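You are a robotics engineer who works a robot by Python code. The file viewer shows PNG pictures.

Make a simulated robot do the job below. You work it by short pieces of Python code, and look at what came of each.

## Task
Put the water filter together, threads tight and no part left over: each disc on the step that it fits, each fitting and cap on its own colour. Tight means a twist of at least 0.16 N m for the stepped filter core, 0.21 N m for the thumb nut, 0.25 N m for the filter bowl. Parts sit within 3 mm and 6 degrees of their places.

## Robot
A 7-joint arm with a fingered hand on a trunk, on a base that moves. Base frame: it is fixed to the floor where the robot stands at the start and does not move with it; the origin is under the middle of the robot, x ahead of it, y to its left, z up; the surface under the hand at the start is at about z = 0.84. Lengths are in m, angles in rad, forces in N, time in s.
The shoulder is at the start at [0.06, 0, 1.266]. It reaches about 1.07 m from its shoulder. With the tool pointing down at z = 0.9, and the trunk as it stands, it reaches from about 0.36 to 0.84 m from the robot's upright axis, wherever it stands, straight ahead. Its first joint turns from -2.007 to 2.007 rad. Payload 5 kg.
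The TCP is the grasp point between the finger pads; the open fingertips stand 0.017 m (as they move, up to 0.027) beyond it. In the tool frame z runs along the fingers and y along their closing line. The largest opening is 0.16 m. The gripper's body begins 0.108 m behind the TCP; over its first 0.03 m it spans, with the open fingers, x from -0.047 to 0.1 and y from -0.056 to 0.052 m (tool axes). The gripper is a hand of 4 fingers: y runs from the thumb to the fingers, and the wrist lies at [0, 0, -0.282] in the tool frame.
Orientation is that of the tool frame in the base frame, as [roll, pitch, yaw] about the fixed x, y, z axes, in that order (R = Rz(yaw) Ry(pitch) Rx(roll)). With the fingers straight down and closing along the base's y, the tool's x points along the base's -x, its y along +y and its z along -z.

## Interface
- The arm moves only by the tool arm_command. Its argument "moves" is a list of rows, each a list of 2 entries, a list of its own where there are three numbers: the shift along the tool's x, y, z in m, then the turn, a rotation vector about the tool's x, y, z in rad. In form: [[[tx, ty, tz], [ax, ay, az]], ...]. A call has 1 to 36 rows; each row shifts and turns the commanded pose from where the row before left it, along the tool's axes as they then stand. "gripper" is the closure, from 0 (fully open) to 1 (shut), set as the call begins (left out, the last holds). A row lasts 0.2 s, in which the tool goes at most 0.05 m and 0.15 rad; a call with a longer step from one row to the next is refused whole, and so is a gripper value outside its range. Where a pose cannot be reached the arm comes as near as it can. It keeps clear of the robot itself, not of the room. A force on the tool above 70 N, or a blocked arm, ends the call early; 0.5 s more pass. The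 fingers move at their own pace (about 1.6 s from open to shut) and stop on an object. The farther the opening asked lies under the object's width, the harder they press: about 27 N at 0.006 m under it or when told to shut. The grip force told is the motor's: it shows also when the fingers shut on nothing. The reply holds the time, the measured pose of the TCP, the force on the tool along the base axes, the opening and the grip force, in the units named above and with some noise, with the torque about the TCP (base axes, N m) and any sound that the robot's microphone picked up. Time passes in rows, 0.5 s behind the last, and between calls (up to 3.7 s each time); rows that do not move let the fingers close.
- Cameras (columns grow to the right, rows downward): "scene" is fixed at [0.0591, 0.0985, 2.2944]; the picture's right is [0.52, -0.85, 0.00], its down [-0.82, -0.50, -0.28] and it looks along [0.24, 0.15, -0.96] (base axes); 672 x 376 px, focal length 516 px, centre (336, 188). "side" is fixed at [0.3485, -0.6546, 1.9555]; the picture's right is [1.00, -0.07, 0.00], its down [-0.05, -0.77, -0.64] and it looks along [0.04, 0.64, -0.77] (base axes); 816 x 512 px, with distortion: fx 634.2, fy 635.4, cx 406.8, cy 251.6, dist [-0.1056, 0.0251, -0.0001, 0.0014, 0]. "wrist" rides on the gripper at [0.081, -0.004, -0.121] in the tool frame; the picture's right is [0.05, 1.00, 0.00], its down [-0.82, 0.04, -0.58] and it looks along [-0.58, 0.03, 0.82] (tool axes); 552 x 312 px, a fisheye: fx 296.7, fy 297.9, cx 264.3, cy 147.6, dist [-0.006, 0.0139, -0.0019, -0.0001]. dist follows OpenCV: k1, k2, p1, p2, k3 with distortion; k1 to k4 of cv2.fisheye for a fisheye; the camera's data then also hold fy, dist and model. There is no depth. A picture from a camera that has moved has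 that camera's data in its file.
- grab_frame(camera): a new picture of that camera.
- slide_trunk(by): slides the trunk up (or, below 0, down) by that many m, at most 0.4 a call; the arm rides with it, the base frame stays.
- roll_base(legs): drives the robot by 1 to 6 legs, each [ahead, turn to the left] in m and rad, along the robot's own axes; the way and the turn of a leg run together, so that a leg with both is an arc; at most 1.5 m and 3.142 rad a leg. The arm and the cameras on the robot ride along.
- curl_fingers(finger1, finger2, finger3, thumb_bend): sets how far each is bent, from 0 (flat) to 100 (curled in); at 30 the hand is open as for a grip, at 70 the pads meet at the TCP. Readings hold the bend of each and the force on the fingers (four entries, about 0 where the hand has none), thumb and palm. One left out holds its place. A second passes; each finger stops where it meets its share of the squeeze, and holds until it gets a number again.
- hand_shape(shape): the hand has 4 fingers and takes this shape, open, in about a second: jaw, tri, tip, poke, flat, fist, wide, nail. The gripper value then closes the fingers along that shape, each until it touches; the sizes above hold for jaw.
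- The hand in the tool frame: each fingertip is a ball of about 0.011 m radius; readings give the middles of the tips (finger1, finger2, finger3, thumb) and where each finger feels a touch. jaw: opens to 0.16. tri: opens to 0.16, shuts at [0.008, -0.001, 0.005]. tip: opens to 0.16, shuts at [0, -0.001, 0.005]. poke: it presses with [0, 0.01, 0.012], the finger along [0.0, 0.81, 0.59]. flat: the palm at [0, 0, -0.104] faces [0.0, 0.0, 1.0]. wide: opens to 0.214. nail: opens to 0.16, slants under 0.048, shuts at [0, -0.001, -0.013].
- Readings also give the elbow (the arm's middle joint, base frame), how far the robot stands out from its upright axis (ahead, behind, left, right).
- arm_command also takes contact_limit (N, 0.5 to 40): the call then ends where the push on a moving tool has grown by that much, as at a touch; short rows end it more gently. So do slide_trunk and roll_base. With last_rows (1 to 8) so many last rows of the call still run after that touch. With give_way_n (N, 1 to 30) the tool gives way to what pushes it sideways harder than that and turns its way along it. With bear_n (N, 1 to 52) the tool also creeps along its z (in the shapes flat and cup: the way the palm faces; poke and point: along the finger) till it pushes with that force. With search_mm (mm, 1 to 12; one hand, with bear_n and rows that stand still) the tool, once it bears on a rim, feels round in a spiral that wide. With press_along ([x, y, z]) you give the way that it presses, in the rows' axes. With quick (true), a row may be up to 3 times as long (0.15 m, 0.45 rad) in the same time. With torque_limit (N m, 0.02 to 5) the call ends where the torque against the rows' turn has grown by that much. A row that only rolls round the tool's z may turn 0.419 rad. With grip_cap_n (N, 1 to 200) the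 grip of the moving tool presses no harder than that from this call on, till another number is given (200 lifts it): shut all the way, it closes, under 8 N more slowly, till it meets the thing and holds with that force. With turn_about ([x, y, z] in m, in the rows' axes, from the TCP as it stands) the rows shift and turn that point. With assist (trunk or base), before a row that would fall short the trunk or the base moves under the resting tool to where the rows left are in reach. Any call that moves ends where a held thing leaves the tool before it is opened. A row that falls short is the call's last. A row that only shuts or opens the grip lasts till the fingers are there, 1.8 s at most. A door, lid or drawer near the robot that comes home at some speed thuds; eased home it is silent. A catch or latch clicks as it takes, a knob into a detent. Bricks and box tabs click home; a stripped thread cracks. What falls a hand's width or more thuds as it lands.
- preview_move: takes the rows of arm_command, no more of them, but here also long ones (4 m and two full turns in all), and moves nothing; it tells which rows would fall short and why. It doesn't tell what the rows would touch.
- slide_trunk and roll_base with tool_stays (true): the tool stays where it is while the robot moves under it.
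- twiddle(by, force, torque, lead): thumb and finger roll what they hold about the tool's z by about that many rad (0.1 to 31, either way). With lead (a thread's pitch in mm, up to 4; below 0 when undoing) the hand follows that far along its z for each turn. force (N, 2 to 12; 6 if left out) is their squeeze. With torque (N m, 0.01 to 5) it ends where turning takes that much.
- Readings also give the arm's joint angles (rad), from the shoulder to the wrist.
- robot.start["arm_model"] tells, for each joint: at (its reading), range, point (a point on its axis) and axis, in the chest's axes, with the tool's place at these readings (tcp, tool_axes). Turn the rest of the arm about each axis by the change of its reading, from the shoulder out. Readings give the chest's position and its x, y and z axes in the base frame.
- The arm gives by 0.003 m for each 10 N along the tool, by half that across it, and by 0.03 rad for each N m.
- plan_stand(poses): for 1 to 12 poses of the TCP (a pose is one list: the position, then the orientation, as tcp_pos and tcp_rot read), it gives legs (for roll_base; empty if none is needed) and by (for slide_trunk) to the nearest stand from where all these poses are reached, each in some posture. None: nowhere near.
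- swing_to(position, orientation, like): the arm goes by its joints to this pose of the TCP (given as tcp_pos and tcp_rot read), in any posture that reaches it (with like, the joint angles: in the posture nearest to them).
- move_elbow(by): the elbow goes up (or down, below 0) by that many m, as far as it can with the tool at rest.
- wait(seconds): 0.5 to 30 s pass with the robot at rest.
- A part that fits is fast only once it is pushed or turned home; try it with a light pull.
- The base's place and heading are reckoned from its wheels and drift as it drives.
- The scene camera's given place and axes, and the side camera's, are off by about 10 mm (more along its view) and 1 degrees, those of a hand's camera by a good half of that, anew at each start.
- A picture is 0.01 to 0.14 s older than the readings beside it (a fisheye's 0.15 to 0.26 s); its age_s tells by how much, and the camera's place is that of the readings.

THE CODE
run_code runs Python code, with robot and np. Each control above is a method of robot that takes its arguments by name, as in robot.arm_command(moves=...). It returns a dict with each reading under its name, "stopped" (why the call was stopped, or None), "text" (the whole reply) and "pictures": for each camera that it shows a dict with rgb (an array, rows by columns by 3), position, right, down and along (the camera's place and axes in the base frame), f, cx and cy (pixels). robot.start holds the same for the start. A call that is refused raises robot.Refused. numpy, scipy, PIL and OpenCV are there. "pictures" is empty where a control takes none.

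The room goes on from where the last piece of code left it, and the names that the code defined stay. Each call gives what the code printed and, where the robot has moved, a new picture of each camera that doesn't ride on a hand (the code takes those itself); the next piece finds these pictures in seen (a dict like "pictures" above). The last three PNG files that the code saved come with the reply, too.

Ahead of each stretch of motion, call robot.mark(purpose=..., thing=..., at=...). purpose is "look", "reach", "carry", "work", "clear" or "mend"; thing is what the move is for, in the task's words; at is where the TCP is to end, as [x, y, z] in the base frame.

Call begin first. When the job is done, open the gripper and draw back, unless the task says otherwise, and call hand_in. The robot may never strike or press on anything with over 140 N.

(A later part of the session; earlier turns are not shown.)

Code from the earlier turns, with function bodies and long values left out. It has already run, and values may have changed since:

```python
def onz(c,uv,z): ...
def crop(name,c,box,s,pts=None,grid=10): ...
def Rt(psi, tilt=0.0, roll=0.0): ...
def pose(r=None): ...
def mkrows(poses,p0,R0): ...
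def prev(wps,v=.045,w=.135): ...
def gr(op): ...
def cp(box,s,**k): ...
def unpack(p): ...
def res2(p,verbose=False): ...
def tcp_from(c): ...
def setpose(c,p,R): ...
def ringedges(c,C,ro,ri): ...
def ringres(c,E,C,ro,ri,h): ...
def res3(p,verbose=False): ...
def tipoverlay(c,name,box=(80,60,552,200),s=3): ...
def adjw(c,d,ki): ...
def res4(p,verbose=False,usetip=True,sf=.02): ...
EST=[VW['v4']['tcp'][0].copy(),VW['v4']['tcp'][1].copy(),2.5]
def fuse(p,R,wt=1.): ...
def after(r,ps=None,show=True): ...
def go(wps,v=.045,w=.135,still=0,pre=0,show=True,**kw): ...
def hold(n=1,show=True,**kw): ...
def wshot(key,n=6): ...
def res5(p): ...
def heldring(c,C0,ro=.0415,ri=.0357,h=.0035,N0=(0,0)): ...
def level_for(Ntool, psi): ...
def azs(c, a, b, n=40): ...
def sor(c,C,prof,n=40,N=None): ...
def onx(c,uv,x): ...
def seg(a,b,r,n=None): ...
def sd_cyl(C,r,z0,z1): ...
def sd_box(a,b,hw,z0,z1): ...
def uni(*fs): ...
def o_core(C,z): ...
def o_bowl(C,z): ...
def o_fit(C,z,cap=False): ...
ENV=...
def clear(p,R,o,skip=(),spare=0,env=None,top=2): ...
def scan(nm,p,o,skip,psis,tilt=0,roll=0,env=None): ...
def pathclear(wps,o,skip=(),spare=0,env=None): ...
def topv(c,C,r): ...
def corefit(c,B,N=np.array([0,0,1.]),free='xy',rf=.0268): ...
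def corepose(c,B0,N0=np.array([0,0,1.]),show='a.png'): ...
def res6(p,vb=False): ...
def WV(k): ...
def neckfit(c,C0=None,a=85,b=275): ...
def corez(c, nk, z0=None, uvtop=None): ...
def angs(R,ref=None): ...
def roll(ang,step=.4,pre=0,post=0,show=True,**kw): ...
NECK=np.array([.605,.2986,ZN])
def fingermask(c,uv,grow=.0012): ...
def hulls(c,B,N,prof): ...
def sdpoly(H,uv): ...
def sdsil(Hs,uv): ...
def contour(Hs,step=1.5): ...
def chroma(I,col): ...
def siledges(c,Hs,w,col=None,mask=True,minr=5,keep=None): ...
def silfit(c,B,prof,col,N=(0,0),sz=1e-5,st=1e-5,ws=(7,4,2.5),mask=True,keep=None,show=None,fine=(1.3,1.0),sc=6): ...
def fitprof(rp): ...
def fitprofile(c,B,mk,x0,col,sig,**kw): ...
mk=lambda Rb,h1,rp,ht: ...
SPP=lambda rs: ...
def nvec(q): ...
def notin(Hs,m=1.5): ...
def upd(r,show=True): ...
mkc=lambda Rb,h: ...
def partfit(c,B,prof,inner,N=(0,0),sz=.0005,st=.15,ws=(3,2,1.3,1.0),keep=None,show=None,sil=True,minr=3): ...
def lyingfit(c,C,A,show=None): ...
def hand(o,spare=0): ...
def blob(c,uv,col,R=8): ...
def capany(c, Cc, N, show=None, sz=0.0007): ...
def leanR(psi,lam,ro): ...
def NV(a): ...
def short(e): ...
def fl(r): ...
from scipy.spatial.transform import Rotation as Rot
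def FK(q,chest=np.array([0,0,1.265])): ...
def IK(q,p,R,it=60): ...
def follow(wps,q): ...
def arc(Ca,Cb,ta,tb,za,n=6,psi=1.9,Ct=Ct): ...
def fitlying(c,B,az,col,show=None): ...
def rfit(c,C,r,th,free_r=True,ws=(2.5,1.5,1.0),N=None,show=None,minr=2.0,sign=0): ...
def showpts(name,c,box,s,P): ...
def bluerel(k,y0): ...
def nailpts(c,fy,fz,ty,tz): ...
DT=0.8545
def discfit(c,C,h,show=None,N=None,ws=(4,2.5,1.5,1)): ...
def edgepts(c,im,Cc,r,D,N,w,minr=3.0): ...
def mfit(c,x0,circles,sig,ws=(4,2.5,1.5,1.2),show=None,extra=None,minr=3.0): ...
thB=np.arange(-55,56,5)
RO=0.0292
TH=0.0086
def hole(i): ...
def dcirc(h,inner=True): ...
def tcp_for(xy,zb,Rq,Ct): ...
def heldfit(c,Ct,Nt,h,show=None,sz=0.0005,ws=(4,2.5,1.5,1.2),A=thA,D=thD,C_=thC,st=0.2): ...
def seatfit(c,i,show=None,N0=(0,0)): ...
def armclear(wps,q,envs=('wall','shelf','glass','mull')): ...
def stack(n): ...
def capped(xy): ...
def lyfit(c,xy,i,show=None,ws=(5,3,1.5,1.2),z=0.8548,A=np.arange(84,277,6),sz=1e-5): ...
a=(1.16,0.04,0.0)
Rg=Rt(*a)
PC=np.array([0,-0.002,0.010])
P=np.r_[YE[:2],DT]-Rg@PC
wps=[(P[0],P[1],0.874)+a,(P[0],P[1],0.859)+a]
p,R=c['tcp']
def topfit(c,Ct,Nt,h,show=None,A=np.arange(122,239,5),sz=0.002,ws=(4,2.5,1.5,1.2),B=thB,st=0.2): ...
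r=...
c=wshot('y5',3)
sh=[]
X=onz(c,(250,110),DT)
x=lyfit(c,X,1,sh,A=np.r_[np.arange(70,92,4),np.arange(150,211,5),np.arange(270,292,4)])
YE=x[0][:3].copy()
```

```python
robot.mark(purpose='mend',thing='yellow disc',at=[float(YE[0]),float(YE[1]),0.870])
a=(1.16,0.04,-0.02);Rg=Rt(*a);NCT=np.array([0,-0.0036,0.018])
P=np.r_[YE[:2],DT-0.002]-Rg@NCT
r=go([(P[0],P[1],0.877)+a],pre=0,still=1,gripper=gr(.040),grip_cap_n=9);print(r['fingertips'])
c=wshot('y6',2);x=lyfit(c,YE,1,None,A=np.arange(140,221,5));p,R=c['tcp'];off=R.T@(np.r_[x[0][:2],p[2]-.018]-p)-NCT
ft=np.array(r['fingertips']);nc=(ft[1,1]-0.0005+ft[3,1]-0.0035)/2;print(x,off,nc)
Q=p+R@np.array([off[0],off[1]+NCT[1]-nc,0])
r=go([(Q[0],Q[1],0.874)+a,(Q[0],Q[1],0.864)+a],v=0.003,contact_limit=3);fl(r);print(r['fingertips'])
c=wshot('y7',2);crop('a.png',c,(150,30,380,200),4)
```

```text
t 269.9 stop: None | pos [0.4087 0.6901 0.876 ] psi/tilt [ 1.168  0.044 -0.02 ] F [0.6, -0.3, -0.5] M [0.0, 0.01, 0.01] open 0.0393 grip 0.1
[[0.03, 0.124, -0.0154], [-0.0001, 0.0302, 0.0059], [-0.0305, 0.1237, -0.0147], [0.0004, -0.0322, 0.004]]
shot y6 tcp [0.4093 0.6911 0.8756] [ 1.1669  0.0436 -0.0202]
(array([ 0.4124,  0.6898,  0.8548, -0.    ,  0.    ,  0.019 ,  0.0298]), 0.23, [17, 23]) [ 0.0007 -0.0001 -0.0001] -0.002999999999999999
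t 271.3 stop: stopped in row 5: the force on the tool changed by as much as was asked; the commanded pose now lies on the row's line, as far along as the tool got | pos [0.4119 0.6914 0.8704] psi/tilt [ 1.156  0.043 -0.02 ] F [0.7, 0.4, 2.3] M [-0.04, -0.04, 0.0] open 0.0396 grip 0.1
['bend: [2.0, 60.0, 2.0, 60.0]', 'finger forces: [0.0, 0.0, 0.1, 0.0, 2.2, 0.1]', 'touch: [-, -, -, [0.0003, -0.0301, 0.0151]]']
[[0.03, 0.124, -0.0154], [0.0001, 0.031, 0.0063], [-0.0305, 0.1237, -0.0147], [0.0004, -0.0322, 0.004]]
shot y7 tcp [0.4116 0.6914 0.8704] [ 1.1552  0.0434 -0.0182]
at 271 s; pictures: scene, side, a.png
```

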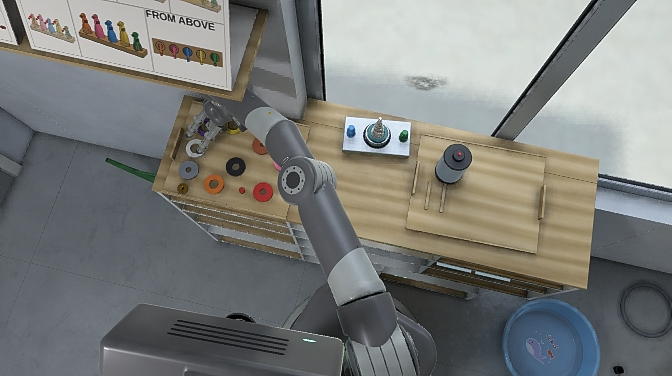

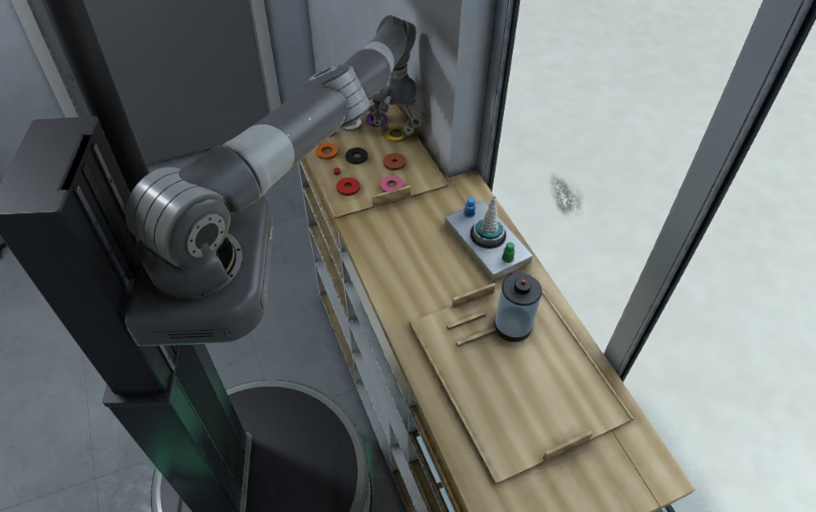

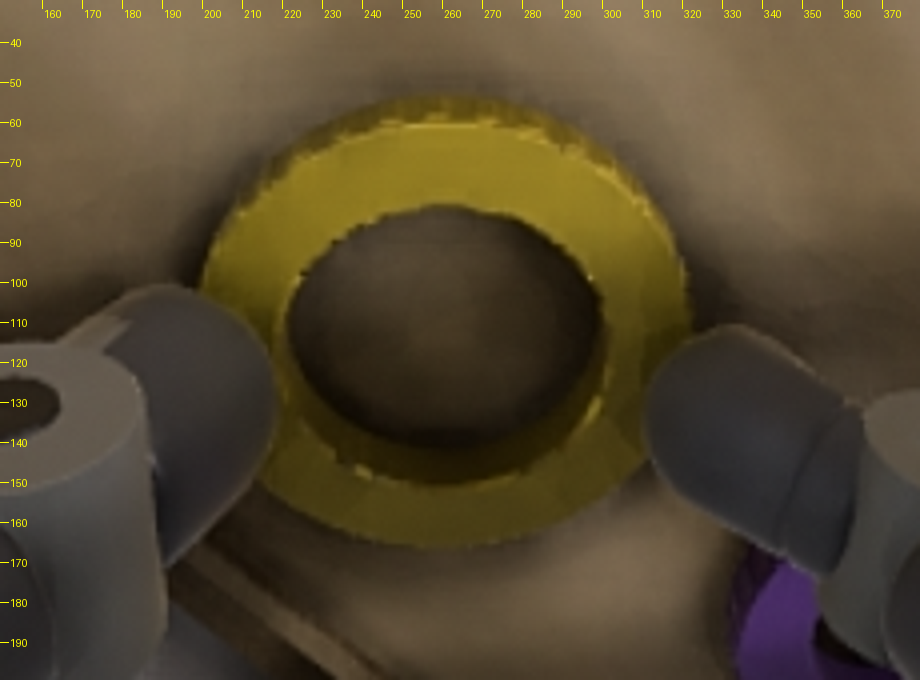

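```python
r=after(robot.arm_command(moves=[[[0,0,0.0008],[-0.006,0,0]]]+[[[0,0,0],[0,0,0]]]*6,gripper=1,grip_cap_n=7));fl(r);print(r['fingertips'])
c=wshot('y8',2);crop('a.png',c,(150,30,380,200),4)
if r['grasp_force']>4 and r['opening']>0.028:
    robot.mark(purpose='carry',thing='yellow disc',at=[0.605,0.2986,0.94])
    p,R=c['tcp'];up=list(R.T@np.array([0,0,0.006]))
    r=after(robot.arm_command(moves=[[up,[0,0,0]]]*2+[[[0,0,0],[0,0,0]]]*2));fl(r);print(r['fingertips'])
    c=wshot('y9',3);crop('b.png',c,(150,30,380,200),4)
```

```text
t 273.2 stop: None | pos [0.412  0.6891 0.8713] psi/tilt [ 1.155  0.036 -0.02 ] F [0.5, -0.2, 5.4] M [-0.04, -0.13, 0.0] open 0.0315 grip 7.2
['mean force: [0.79, -0.31, 5.25]', 'bend: [18.0, 61.0, 18.0, 63.0]', 'finger forces: [0.0, 6.3, 0.1, 0.1, 10.1, 0.0]', 'touch: [-, [0.0061, 0.0283, 0.0175], -, [-0.0031, -0.0271, 0.0173]]']
[[0.0305, 0.1029, 0.0005], [0.0008, 0.0287, 0.0072], [-0.0302, 0.1064, -0.0009], [-0.0001, -0.025, 0.0044]]
shot y8 tcp [0.4116 0.6894 0.8708] [ 1.1553  0.0366 -0.0192]
t 274.2 stop: None | pos [0.4128 0.6898 0.8813] psi/tilt [ 1.155  0.036 -0.024] F [0.3, -0.1, 0.2] M [0.0, 0.02, -0.03] open 0.0308 grip 7.6
['mean force: [0.2, 0.29, -0.12]', 'bend: [15.0, 61.0, 26.0, 63.0]', 'finger forces: [0.0, 6.4, 0.0, 0.0, 6.7, 0.0]', 'touch: [-, [0.0059, 0.0278, 0.018], -, [-0.006, -0.0278, 0.018]]']
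[[0.0304, 0.1081, -0.0006], [0.0008, 0.0287, 0.0072], [-0.0303, 0.096, 0.0046], [-0.0001, -0.025, 0.0044]]
shot y9 tcp [0.4117 0.6899 0.8806] [ 1.1542  0.0354 -0.0236]
at 274 s; pictures: scene, side, a.png, b.png
```

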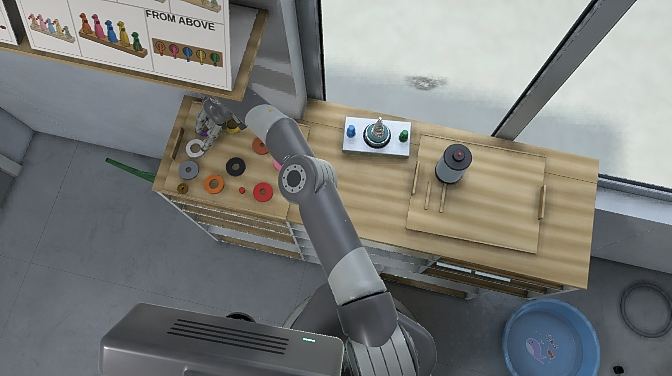

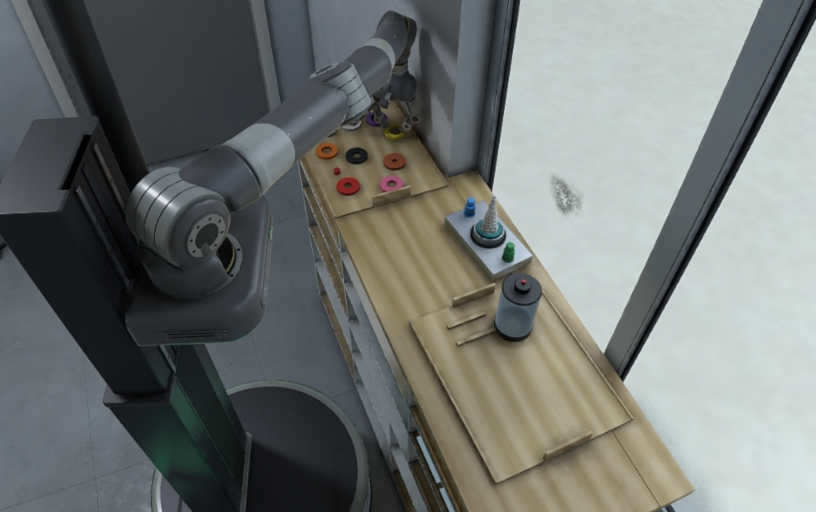

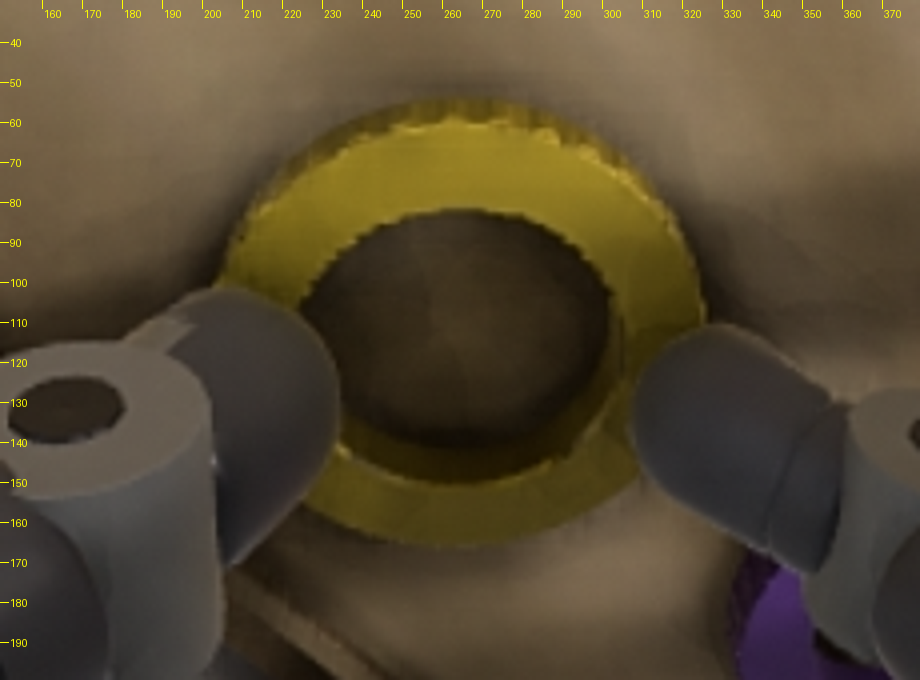

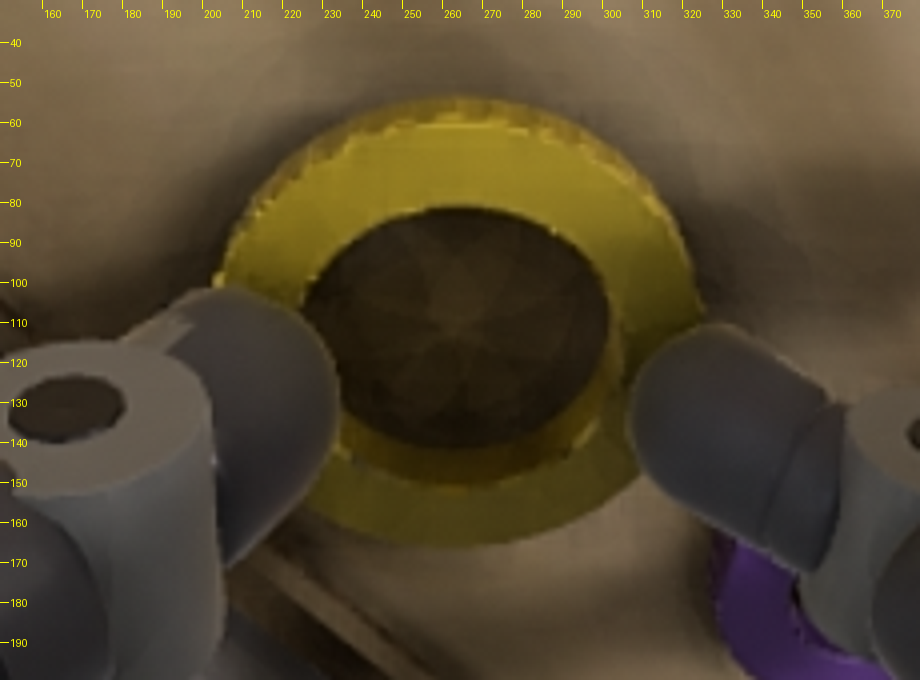

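```python
AT=np.arange(140,221,4);CT=np.arange(-62,63,6)
def tfit(c,Ct,Nt,h,show=None,A=AT,sz=0.002,ws=(4,2.5,1.5,1.2),B=thB,st=0.2,C_=CT,S_=np.r_[np.arange(62,78,4),np.arange(284,300,4)]):
    p,R=c['tcp'];C=p+R@Ct;N=R@Nt
    cs=lambda x:[(0,RO+.0002,A),(0,h,C_),(-TH,RO,B)]
    x,e,n=mfit(c,np.r_[C,N[:2]/N[2]],cs,[.005,.005,sz,st,st],show=show,ws=ws)
    return x,R.T@(x[:3]-p),R.T@NV(x[3:5]),e,n
Ct=np.array([0,0,0.016]);Nt=np.array([-0.036,0.02,-1.]);Nt/=np.linalg.norm(Nt)
for k in ['y8','y9']:
    sh=[];x,Ct,Nt,e,n=tfit(WV(k),Ct,Nt,hole(1),sh,sz=0.0005);print(k,x,Ct,Nt,e,n)
showpts('a.png',WV('y9'),(150,30,380,200),4,np.vstack(sh))
ENV.pop('yellow',None)
wps=[(0.405,0.675,0.90,1.17,0.04,-.02),(0.425,0.56,0.915,1.2,0.04,-.02),(0.485,0.42,0.94,1.25,0.04,-.02)]
print(pathclear(wps,0.031,('floor',),spare=1))
r=go(wps,v=0.026,still=1);fl(r)
c=wshot('y10',3);sh=[];x,Ct2,Nt2,e,n=tfit(c,Ct,Nt,hole(1),sh,sz=0.002);print(x,Ct2,Nt2,e,n)
showpts('b.png',c,(150,30,380,200),4,np.vstack(sh))
```

```text
y8 [0.4122 0.6902 0.8544 0.0003 0.0121] [-0.0004 -0.0005  0.0164] [-0.0478  0.0237 -0.9986] 0.23 [21, 21, 19]
y9 [ 0.4123  0.6907  0.8643  0.0028 -0.002 ] [-0.0003 -0.0006  0.0163] [-0.0347  0.0203 -0.9992] 0.15 [21, 21, 23]
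((7.4, 'palm', 'wall'), array([0.409, 0.687, 0.887]))
t 277.2 stop: None | pos [0.4843 0.4207 0.9394] psi/tilt [ 1.246  0.043 -0.02 ] F [0.5, 0.2, -0.1] M [-0.02, 0.02, 0.02] open 0.0308 grip 7.4
['bend: [15.0, 61.0, 26.0, 63.0]', 'finger forces: [0.0, 6.3, 0.0, 0.1, 6.4, 0.0]', 'touch: [-, [0.0052, 0.0273, 0.0183], -, [-0.006, -0.028, 0.0183]]']
shot y10 tcp [0.4839 0.4205 0.9393] [ 1.2452  0.0435 -0.0194]
[ 0.4847  0.4215  0.9232 -0.0038 -0.0125] [-0.0005 -0.0008  0.0161] [-0.0305  0.019  -0.9994] 0.24 [19, 20, 23]
at 277 s; pictures: scene, side, a.png, b.png
```

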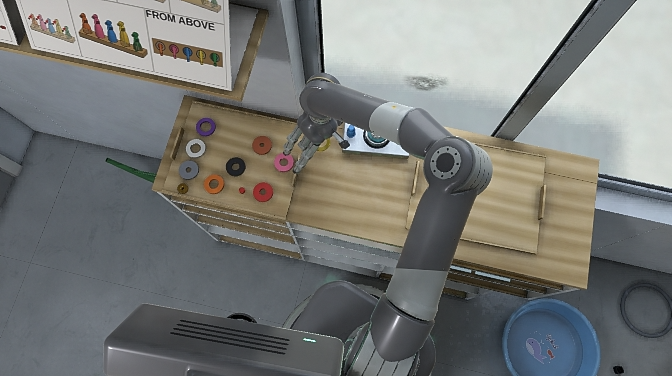

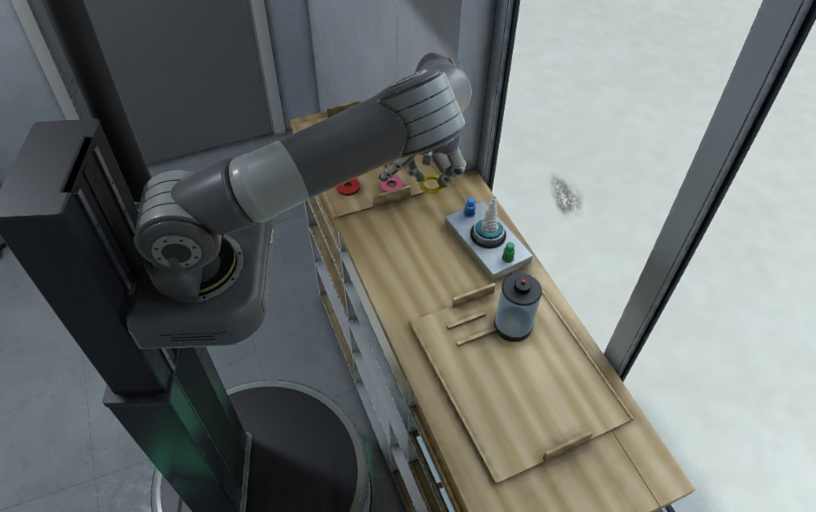

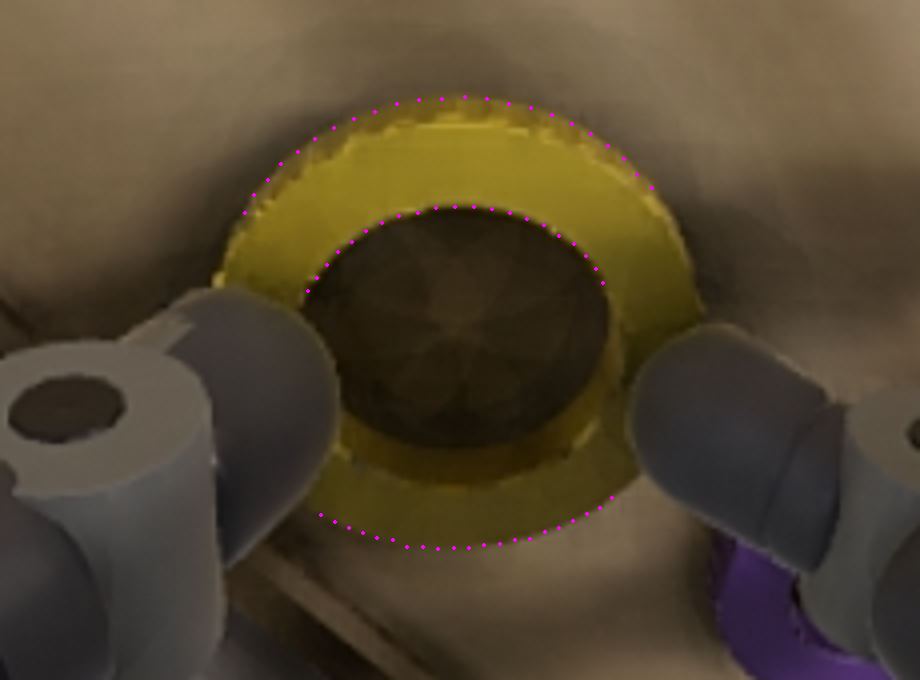

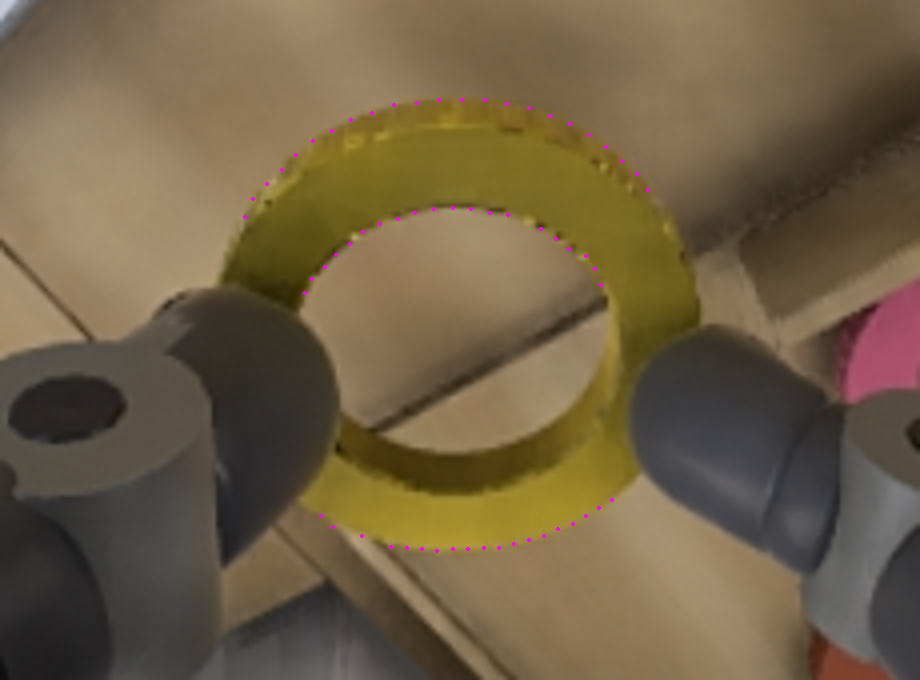

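```python
Ct,Nt=Ct2,Nt2
lv=level_for(Nt,1.3);a=(1.3,float(lv[0]),float(lv[1]));Rq=Rt(*a)
Q=tcp_for(NECK,1.005,Rq,Ct)
wps=[(0.53,0.37,1.005)+a,(Q[0]-0.034,Q[1]+0.034,Q[2]+0.001)+a,(Q[0]-0.005,Q[1]+0.005,Q[2])+a,(Q[0],Q[1],Q[2]-0.018)+a,tuple(tcp_for(NECK,0.936,Rq,Ct))+a]
print(Q,pathclear(wps,0.031,('floor',),spare=1))
r=go(wps,v=0.028,still=1);fl(r)
c=wshot('y11',3);sh=[]
def neck(c,show=None,inner=True):
    return mfit(c,[0.605,0.2986,0.8914,0,0],lambda x:[(0,0.0352,np.arange(-85,86,5))]+([(0,0.0319,np.arange(-75,76,5))] if inner else []),[.01,.01,1e-5,1e-4,1e-4],show=show,ws=(3,2,1.2))
x,Ct2,Nt2,e,n=tfit(c,Ct,Nt,hole(1),sh,sz=0.0003,A=np.r_[np.arange(136,156,3),np.arange(206,226,3)],ws=(2.5,1.5,1.2),st=0.03);print(x,Ct2,Nt2,e,n)
xn=neck(c,sh);print(xn,xn[0][:2]-x[:2])
showpts('b.png',c,(150,0,380,230),4,np.vstack(sh))
```

```text
[0.6043 0.2978 1.0297] ((4.6, 'f2', 'core'), array([0.604, 0.298, 0.961]))
t 280.1 stop: None | pos [0.6048 0.2978 0.9621] psi/tilt [ 1.3    0.03  -0.021] F [-0.2, 0.0, -0.2] M [0.0, 0.0, -0.01] open 0.0307 grip 6.9
['bend: [15.0, 61.0, 26.0, 63.0]', 'finger forces: [0.0, 6.2, 0.1, 0.1, 6.2, 0.0]', 'touch: [-, [0.0051, 0.0286, 0.0183], -, [-0.0058, -0.028, 0.0183]]']
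shot y11 tcp [0.6049 0.2979 0.9615] [ 1.2995  0.0294 -0.0198]
[ 0.6056  0.2987  0.945   0.0045 -0.008 ] [-0.0005 -0.0007  0.0165] [-0.0229  0.0133 -0.9996] 0.19 [14, 21, 20]
(array([ 0.6045,  0.2993,  0.8914, -0.    , -0.    ]), 0.3, [34, 30]) [-0.0011  0.0005]
at 280 s; pictures: scene, side, b.png
```

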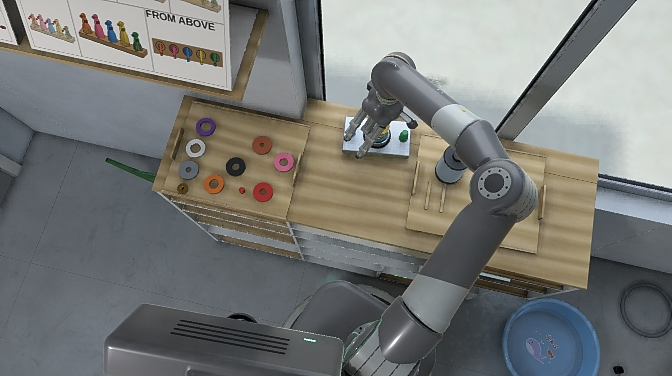

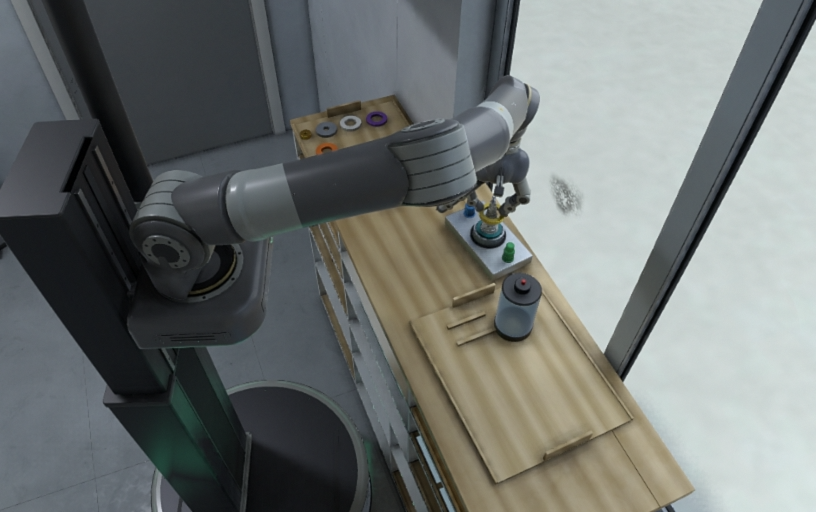

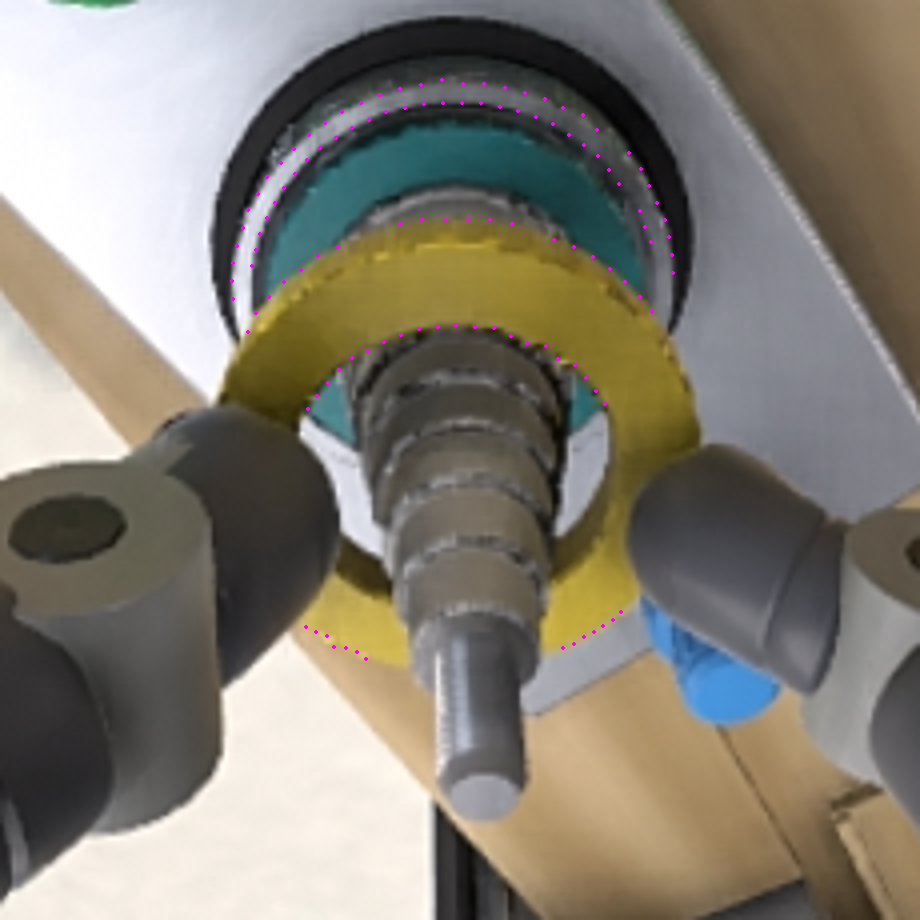

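```python
Q=EST[0]+[-0.0002,0.0004,0]
r=go([(Q[0],Q[1],Q[2]-0.0235)+a],v=0.008);fl(r)
robot.mark(purpose='clear',thing='yellow disc',at=[float(Q[0]),float(Q[1]),0.965])
r=go([(Q[0],Q[1],0.965)+a],v=0.014,pre=2,gripper=gr(.040),grip_cap_n=9);fl(r)
c=wshot('y12',3);sh=[]
def seatfit(c,i,show=None):
    zt=0.8876+0.009*i+TH
    xn=neck(c,show,inner=(i<2))
    x=mfit(c,[xn[0][0],xn[0][1],zt,0,0],lambda x:[(0,RO-.0002,np.arange(-84,85,5)),(0,hole(i),np.arange(-60,61,6))],[.00005,.00005,.01,.05,.05],show=show,ws=(3,2,1.2))
    return 'dz %.4f tilt %s'%(x[0][2]-zt,np.round(x[0][3:5],3)),x[1:],xn[0][:2]
print(seatfit(c,1,sh))
showpts('a.png',c,(150,0,380,230),4,np.vstack(sh))
```

```text
t 281.3 stop: None | pos [0.605  0.2985 0.9371] psi/tilt [ 1.3    0.03  -0.021] F [0.3, -0.4, -0.5] M [-0.01, 0.0, 0.01] open 0.0308 grip 6.6
['bend: [15.0, 61.0, 26.0, 63.0]', 'finger forces: [0.0, 6.3, 0.0, 0.0, 6.6, 0.0]', 'touch: [-, [0.0044, 0.0284, 0.0173], -, [-0.0063, -0.0278, 0.0184]]']
t 283.3 stop: None | pos [0.6056 0.2978 0.9656] psi/tilt [ 1.3    0.03  -0.019] F [0.3, 0.5, 0.4] M [0.02, -0.03, -0.01] open 0.0402 grip 0.1
['bend: [1.0, 60.0, 2.0, 60.0]', 'finger forces: [0.1, 0.1, 0.1, 0.1, 0.0, 0.1]']
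shot y12 tcp [0.6052 0.2981 0.9651] [ 1.2996  0.0304 -0.0178]
('dz 0.0001 tilt [0.008 0.022]', (0.19, [23, 20]), array([0.6061, 0.2993]))
at 283 s; pictures: scene, side, a.png
```

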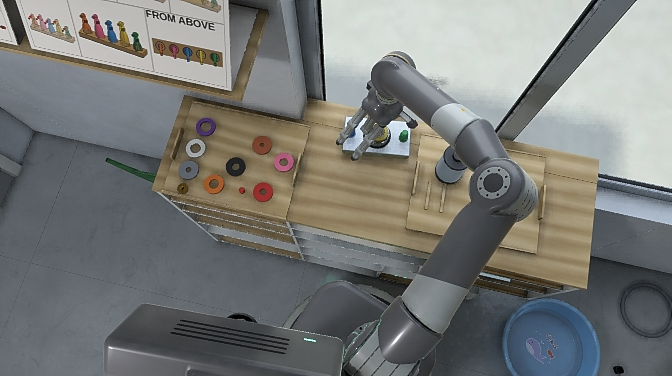

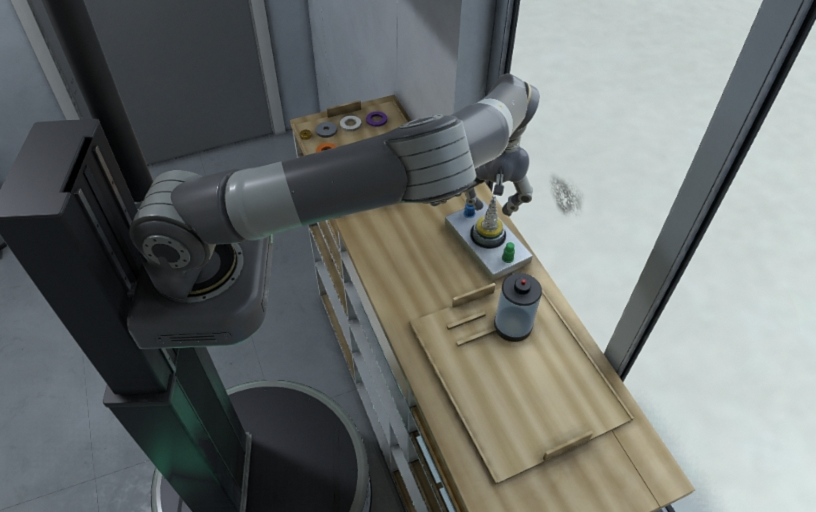

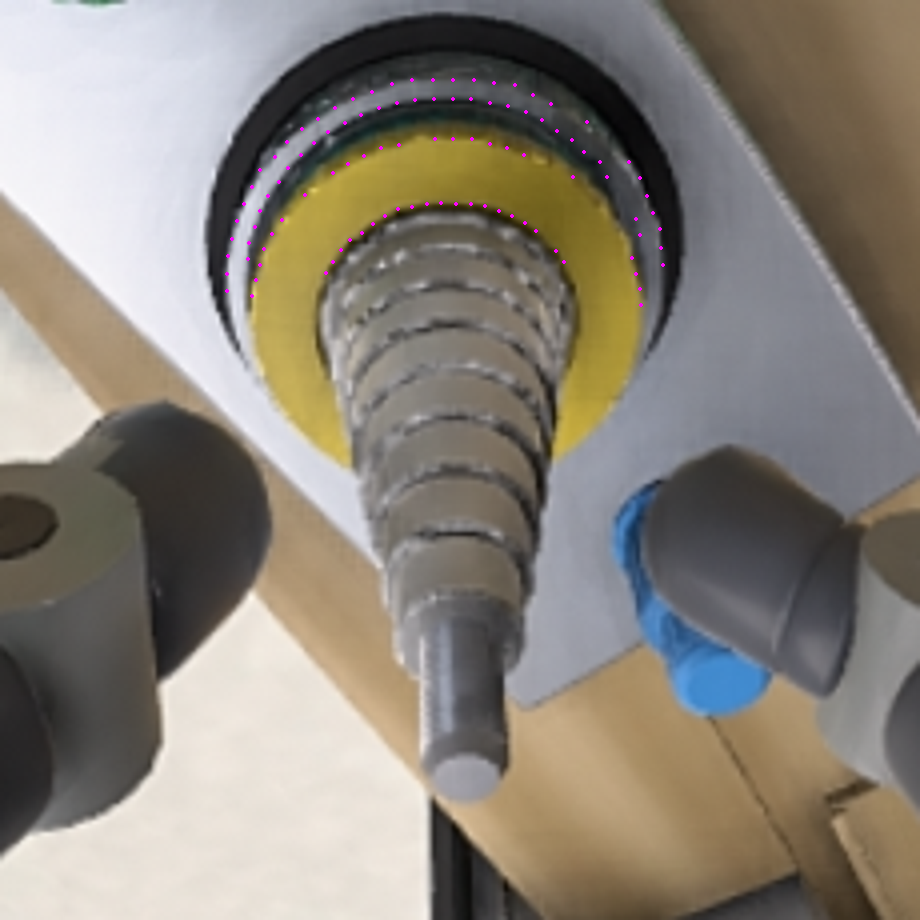

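```python
stack(2)
PU=np.array([0.3625,0.7607,DT]);q0=np.array([-0.887,1.604,0.993,0.511,2.487,-1.459,2.166])
def reach(P,a,dz=0,th=0):
    Rz=Rot.from_rotvec([0,0,-th]).as_matrix()
    q,e=IK(q0+[th,0,0,0,0,0,0],Rz@(np.array(P)-[0,0,dz]),Rz@Rt(*a),it=200);return round(q[3],2),round(e*1e3,1),round(q[6],2)
P=np.r_[PU[:2],0.870]
for dz,th in [(0,0),(-0.1,0),(0,0.6),(-0.1,0.6),(0,1.0),(-0.1,1.0)]:
    print(dz,th,[(ps,[(tl,)+reach(P,(ps,tl,-0.02),dz,th)[:2] for tl in (0,0.06,0.12,0.18,0.24)]) for ps in (1.85,)])
poses=[[*P.tolist(),*Rot.from_matrix(Rt(1.9,0.03,-0.02)).as_euler('xyz').tolist()],[0.605,0.2986,1.03,*Rot.from_matrix(Rt(1.3,0.0,0)).as_euler('xyz').tolist()]]
print(robot.plan_stand(poses=poses))
scan('purple',P,0.04,('floor','purple'),np.arange(0.4,2.7,.1),0.05,-0.02)
scan('purple',P,0.04,('floor','purple'),np.arange(0.4,2.7,.1),0.2,-0.02)
```

```text
0 0 [(1.85, [(0, np.float64(0.11), np.float64(58.8)), (0.06, np.float64(0.17), np.float64(43.9)), (0.12, np.float64(0.29), np.float64(27.6)), (0.18, np.float64(0.13), np.float64(12.6)), (0.24, np.float64(0.4), np.float64(0.0))])]
-0.1 0 [(1.85, [(0, np.float64(0.15), np.float64(48.9)), (0.06, np.float64(0.23), np.float64(33.1)), (0.12, np.float64(0.03), np.float64(15.0)), (0.18, np.float64(0.29), np.float64(0.0)), (0.24, np.float64(0.57), np.float64(0.0))])]
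0 0.6 [(1.85, [(0, np.float64(0.23), np.float64(25.9)), (0.06, np.float64(0.06), np.float64(8.4)), (0.12, np.float64(0.45), np.float64(0.0)), (0.18, np.float64(0.63), np.float64(0.0)), (0.24, np.float64(0.75), np.float64(0.0))])]
-0.1 0.6 [(1.85, [(0, np.float64(0.35), np.float64(13.8)), (0.06, np.float64(0.34), np.float64(0.0)), (0.12, np.float64(0.59), np.float64(0.0)), (0.18, np.float64(0.73), np.float64(0.0)), (0.24, np.float64(0.84), np.float64(0.0))])]
0 1.0 [(1.85, [(0, np.float64(0.31), np.float64(14.7)), (0.06, np.float64(0.32), np.float64(0.0)), (0.12, np.float64(0.57), np.float64(0.0)), (0.18, np.float64(0.71), np.float64(0.0)), (0.24, np.float64(0.81), np.float64(0.0))])]
-0.1 1.0 [(1.85, [(0, np.float64(0.03), np.float64(3.7)), (0.06, np.float64(0.52), np.float64(0.0)), (0.12, np.float64(0.68), np.float64(0.0)), (0.18, np.float64(0.79), np.float64(0.0)), (0.24, np.float64(0.89), np.float64(0.0))])]
{'stopped': None, 'text': 'legs: [[0.0, -1.326], [-0.3092, 0.0], [0.0, 1.326]]\nby: 0.0', 'legs': [[0.0, -1.326], [-0.3092, 0.0], [0.0, 1.326]], 'by': 0.0, 'pictures': {}}
-- purple tilt 0.05
0.4:12 f2-LH2/7.7; 0.5:9.1 f2-LH2/3.8; 0.6:7.1 f2-LH2/-0.8; 0.7:6.6 f2-LH2/-6.1; 0.8:7.6 f2-LH2/-12.5; 0.9:5.2 f1-LH2/-14.2; 1.0:-3.3 f1-LH2/-6.4; 1.1:-6.6 f1-LH2/1.9; 1.2:-4.9 f1-LH2/-0; 1.3:5.1 f1-LH2/-5; 1.4:4.7 f3-LH2/-11.2; 1.5:-2.3 f3-LH2/-15.5; 1.6:-3.6 f3-LH2/-7.8; 1.7:-1.3 f3-LH2/-2.5; 1.8:5 f2-white/-0.3; 1.9:5.1 f2-white/0.7; 2.0:5.7 f2-white/0.4; 2.1:6.8 f2-white/0.4; 2.2:8.2 f2-white/0.4; 2.3:10.1 f2-white/0.4; 2.4:12.3 f2-white/1.8; 2.5:14.7 f2-white/5.5; 2.6:9.8 cam-wall/9.8
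-- purple tilt 0.2
0.4:10.2 f2-LH2/7.4; 0.5:7.7 f2-LH2/3.4; 0.6:6.5 f2-LH2/-1.5; 0.7:6.7 f2-LH2/-7.3; 0.8:8.5 f2-LH2/-13.3; 0.9:1.8 f1-LH2/-14.6; 1.0:-5.9 f1-LH2/-7; 1.1:-11.3 f1-LH2/1.3; 1.2:-5.9 f1-LH2/-2.7; 1.3:5.6 f1-LH2/-6.6; 1.4:5.4 f3-LH2/-10.8; 1.5:0.8 f3-LH2/-15.2; 1.6:0.6 f3-LH2/-7.6; 1.7:3.7 f3-LH2/-7; 1.8:5 f2-white/-3.9; 1.9:5 f2-white/1.7; 2.0:5.5 f2-white/4.9; 2.1:6.5 f2-white/4.9; 2.2:7.8 f2-white/4.9; 2.3:5.1 wrist-wall/4.9; 2.4:0.3 wrist-wall/0.3; 2.5:-4.2 wrist-wall/-4.2; 2.6:-8.3 wrist-wall/-8.3
at 283 s; pictures: scene, side
```

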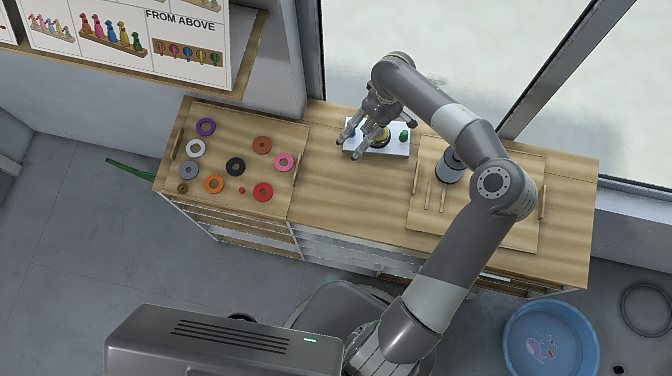

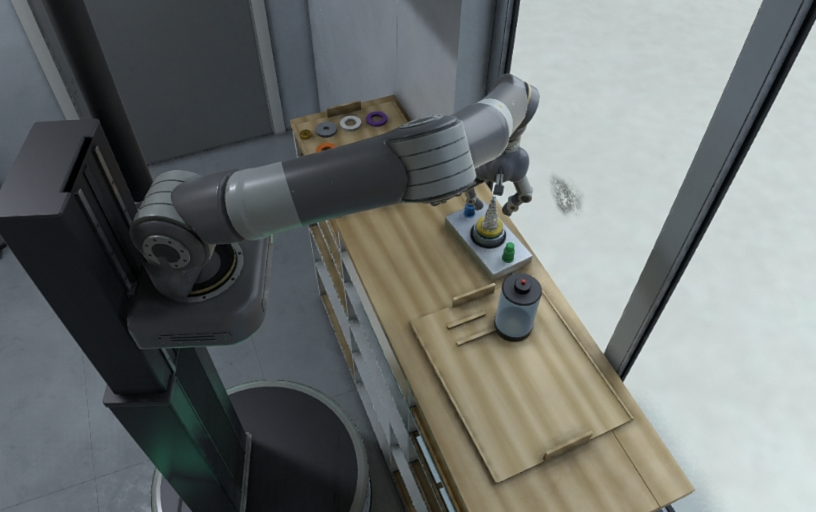

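```python
def leave(psi):   # way off the core, toward the left tray
    z=max(EST[0][2],0.965)
    return [(0.611,0.33,z+0.008,1.3,0.03,-.02),(0.575,0.385,z+0.004,1.3+(psi-1.3)*.15,0.04,-.02),(0.48,0.45,0.945,1.3+(psi-1.3)*.45,0.05,-.02)]
a=(1.88,0.255,-0.02);Rg=Rt(*a)
P=np.r_[PU[:2],DT-0.002]-Rg@NCT
wps=leave(a[0])+[(0.385,0.60,0.915,1.8,0.15,-.02),(P[0]+.003,P[1]-.03,0.895)+a,(P[0],P[1],0.883)+a]
print(P,pathclear(wps,0.04,('floor','purple')),armclear(wps,np.array(r['joint angles'])))
prev(wps+[(P[0],P[1],0.866)+a])
```

```text
[0.3608 0.7554 0.87  ] ((9.6, 'f2', 'core'), array([0.608, 0.304, 0.967])) ((0.037, 'glass', array([0.611, 0.33 , 0.973])), array([-0.86,  1.63,  1.25,  0.56,  2.34, -1.34,  1.42]), np.float64(0.0))
14 every row is in reach
at 283 s; pictures: scene, side
```

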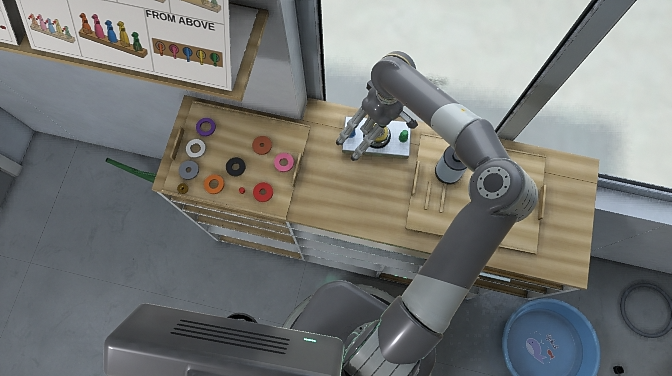

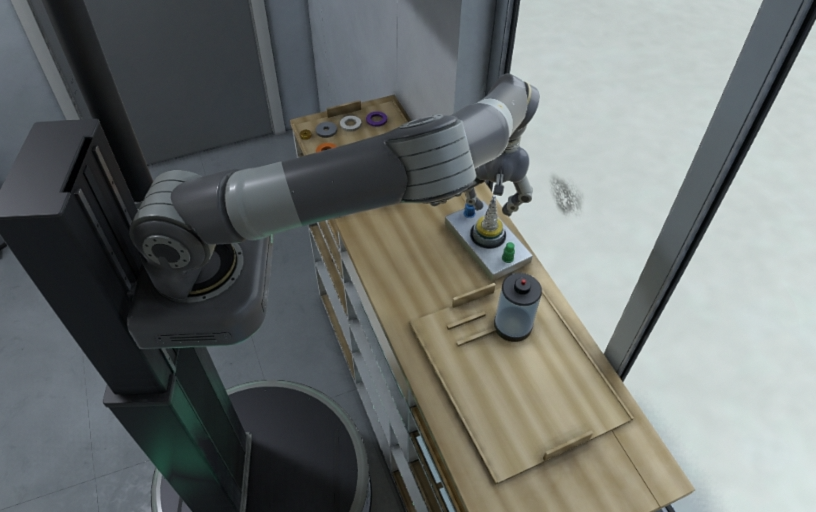

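```python
robot.mark(purpose='reach',thing='purple disc',at=[float(v) for v in P])
r=go(wps,v=0.045,still=1);print(r['joint angles'],r['fingertips'])
def hovfit(key,xy,i,name='a.png'):
    c=wshot(key,3);sh=[];h=hole(i)
    x=mfit(c,[xy[0],xy[1],DT,0,0,h],lambda x:[(0,RO+.0003,np.arange(138,223,4)),(0,x[5],np.arange(-66,67,6)),(0,RO-.0002,np.arange(-66,67,4))],[.01,.01,1e-5,1e-4,1e-4,.002],show=sh,ws=(6,4,2.5,1.5,1.2))
    showpts(name,c,(130,10,400,200),4,np.vstack(sh));print('disc',x,'hole expected %.4f'%h);return c,x[0][:3].copy()
c,PU=hovfit('p1',PU,2)
```

```text
t 286.6 stop: None | pos [0.357  0.7524 0.885 ] psi/tilt [ 1.888  0.252 -0.027] F [0.0, 0.0, -0.3] M [-0.01, 0.01, 0.02] open 0.0402 grip 0.1
[-0.845, 1.667, 1.321, 0.576, 2.257, -1.351, 1.429] [[0.0303, 0.1249, -0.0153], [0.0002, 0.0313, 0.0057], [-0.0311, 0.1259, -0.015], [0.0, -0.033, 0.0036]]
shot p1 tcp [0.3564 0.7525 0.8844] [ 1.8874  0.2517 -0.0245]
disc (array([ 0.3635,  0.7599,  0.8545,  0.    , -0.    ,  0.0172]), 0.41, [7, 21, 23]) hole expected 0.0181
at 287 s; pictures: scene, side, a.png
```

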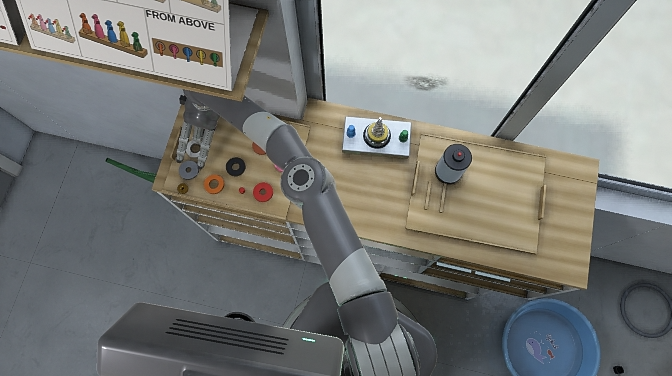

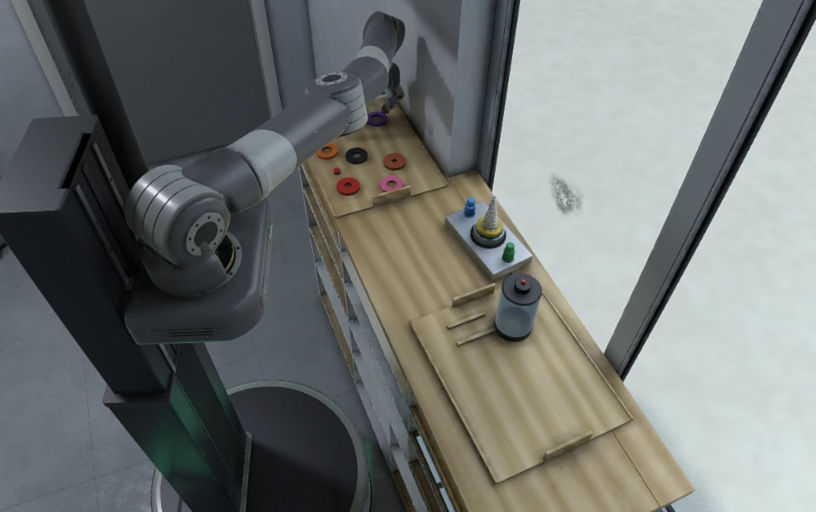

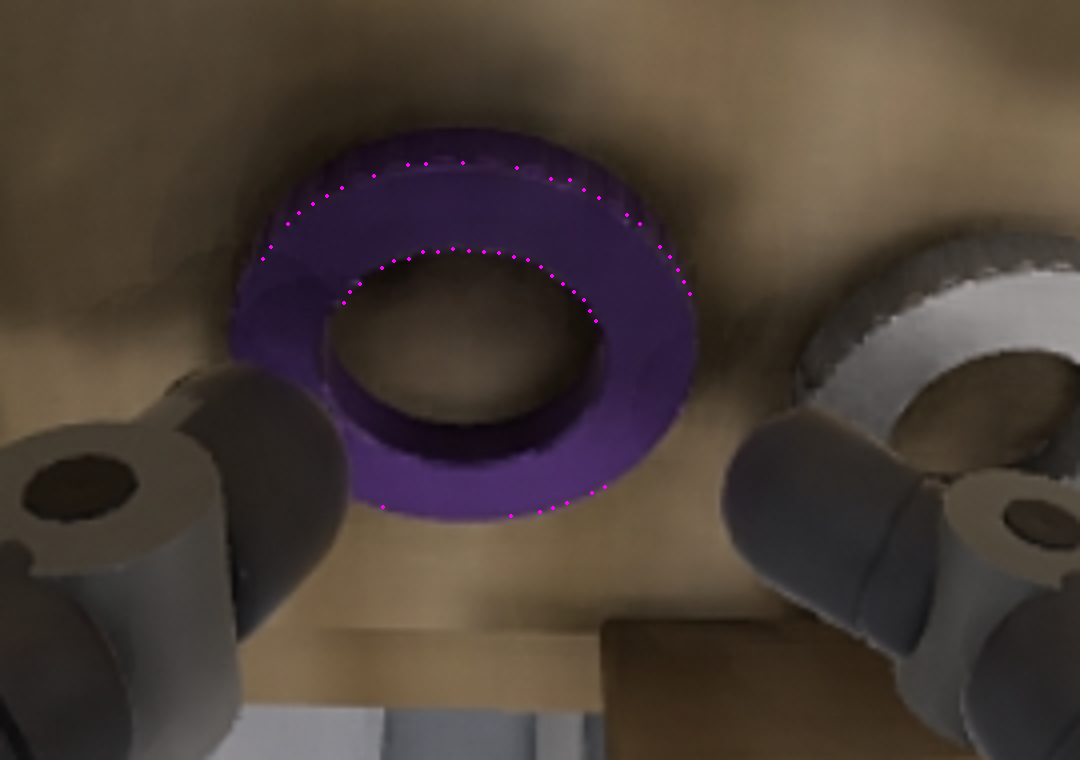

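```python
c=wshot('p1',4);sh=[]
x=mfit(c,[PU[0],PU[1],DT,0,0,hole(2)],lambda x:[(0,RO+.0002,np.r_[np.arange(140,231,4),np.arange(235,280,4),np.arange(76,92,4)]),(0,x[5],np.arange(-66,67,6)),(-TH,RO,np.arange(-56,57,4))],[.01,.01,.003,1e-4,1e-4,.002],show=sh,ws=(6,4,2.5,1.5,1.2));print(x)
showpts('a.png',c,(130,10,400,200),4,np.vstack(sh))
print(r['text'])
```

```text
shot p1 tcp [0.3562 0.7525 0.8842] [ 1.8874  0.2515 -0.0237]
(array([ 0.3638,  0.7598,  0.8556, -0.    , -0.    ,  0.0178]), 0.2, [37, 23, 24])
clock: 286.6
tcp_pos: [0.357, 0.7524, 0.885]
tcp_rot: [3.115, 0.252, -1.254]
contact_force: [0.0, 0.0, -0.3]
moment: [-0.01, 0.01, 0.02]
opening: 0.0402
grasp_force: 0.1
shape: tip
bend: [1.0, 60.0, 2.0, 60.0]
finger forces: [0.1, 0.0, 0.0, 0.0, 0.0, 0.1]
fingertips: [[0.0303, 0.1249, -0.0153], [0.0002, 0.0313, 0.0057], [-0.0311, 0.1259, -0.015], [0.0, -0.033, 0.0036]]
joint angles: [-0.845, 1.667, 1.321, 0.576, 2.257, -1.351, 1.429]
elbow: [0.2864, 0.3132, 1.2359]
joints allow a turn about the tool's z of: [1.745, -4.538]
trunk travel left (down, up): [-0.88, 0.11]
robot x, y, heading: [-0.0012, 0.0051, 0.001]
stands out: [0.446, 0.302, 0.783, 0.345]
chest position: [0.0016, -0.0003, 1.2824]
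chest axes: [[1.0, -0.0001, -0.0001], [0.0001, 1.0, -0.0003], [0.0001, 0.0003, 1.0]]
at 287 s; pictures: a.png
```

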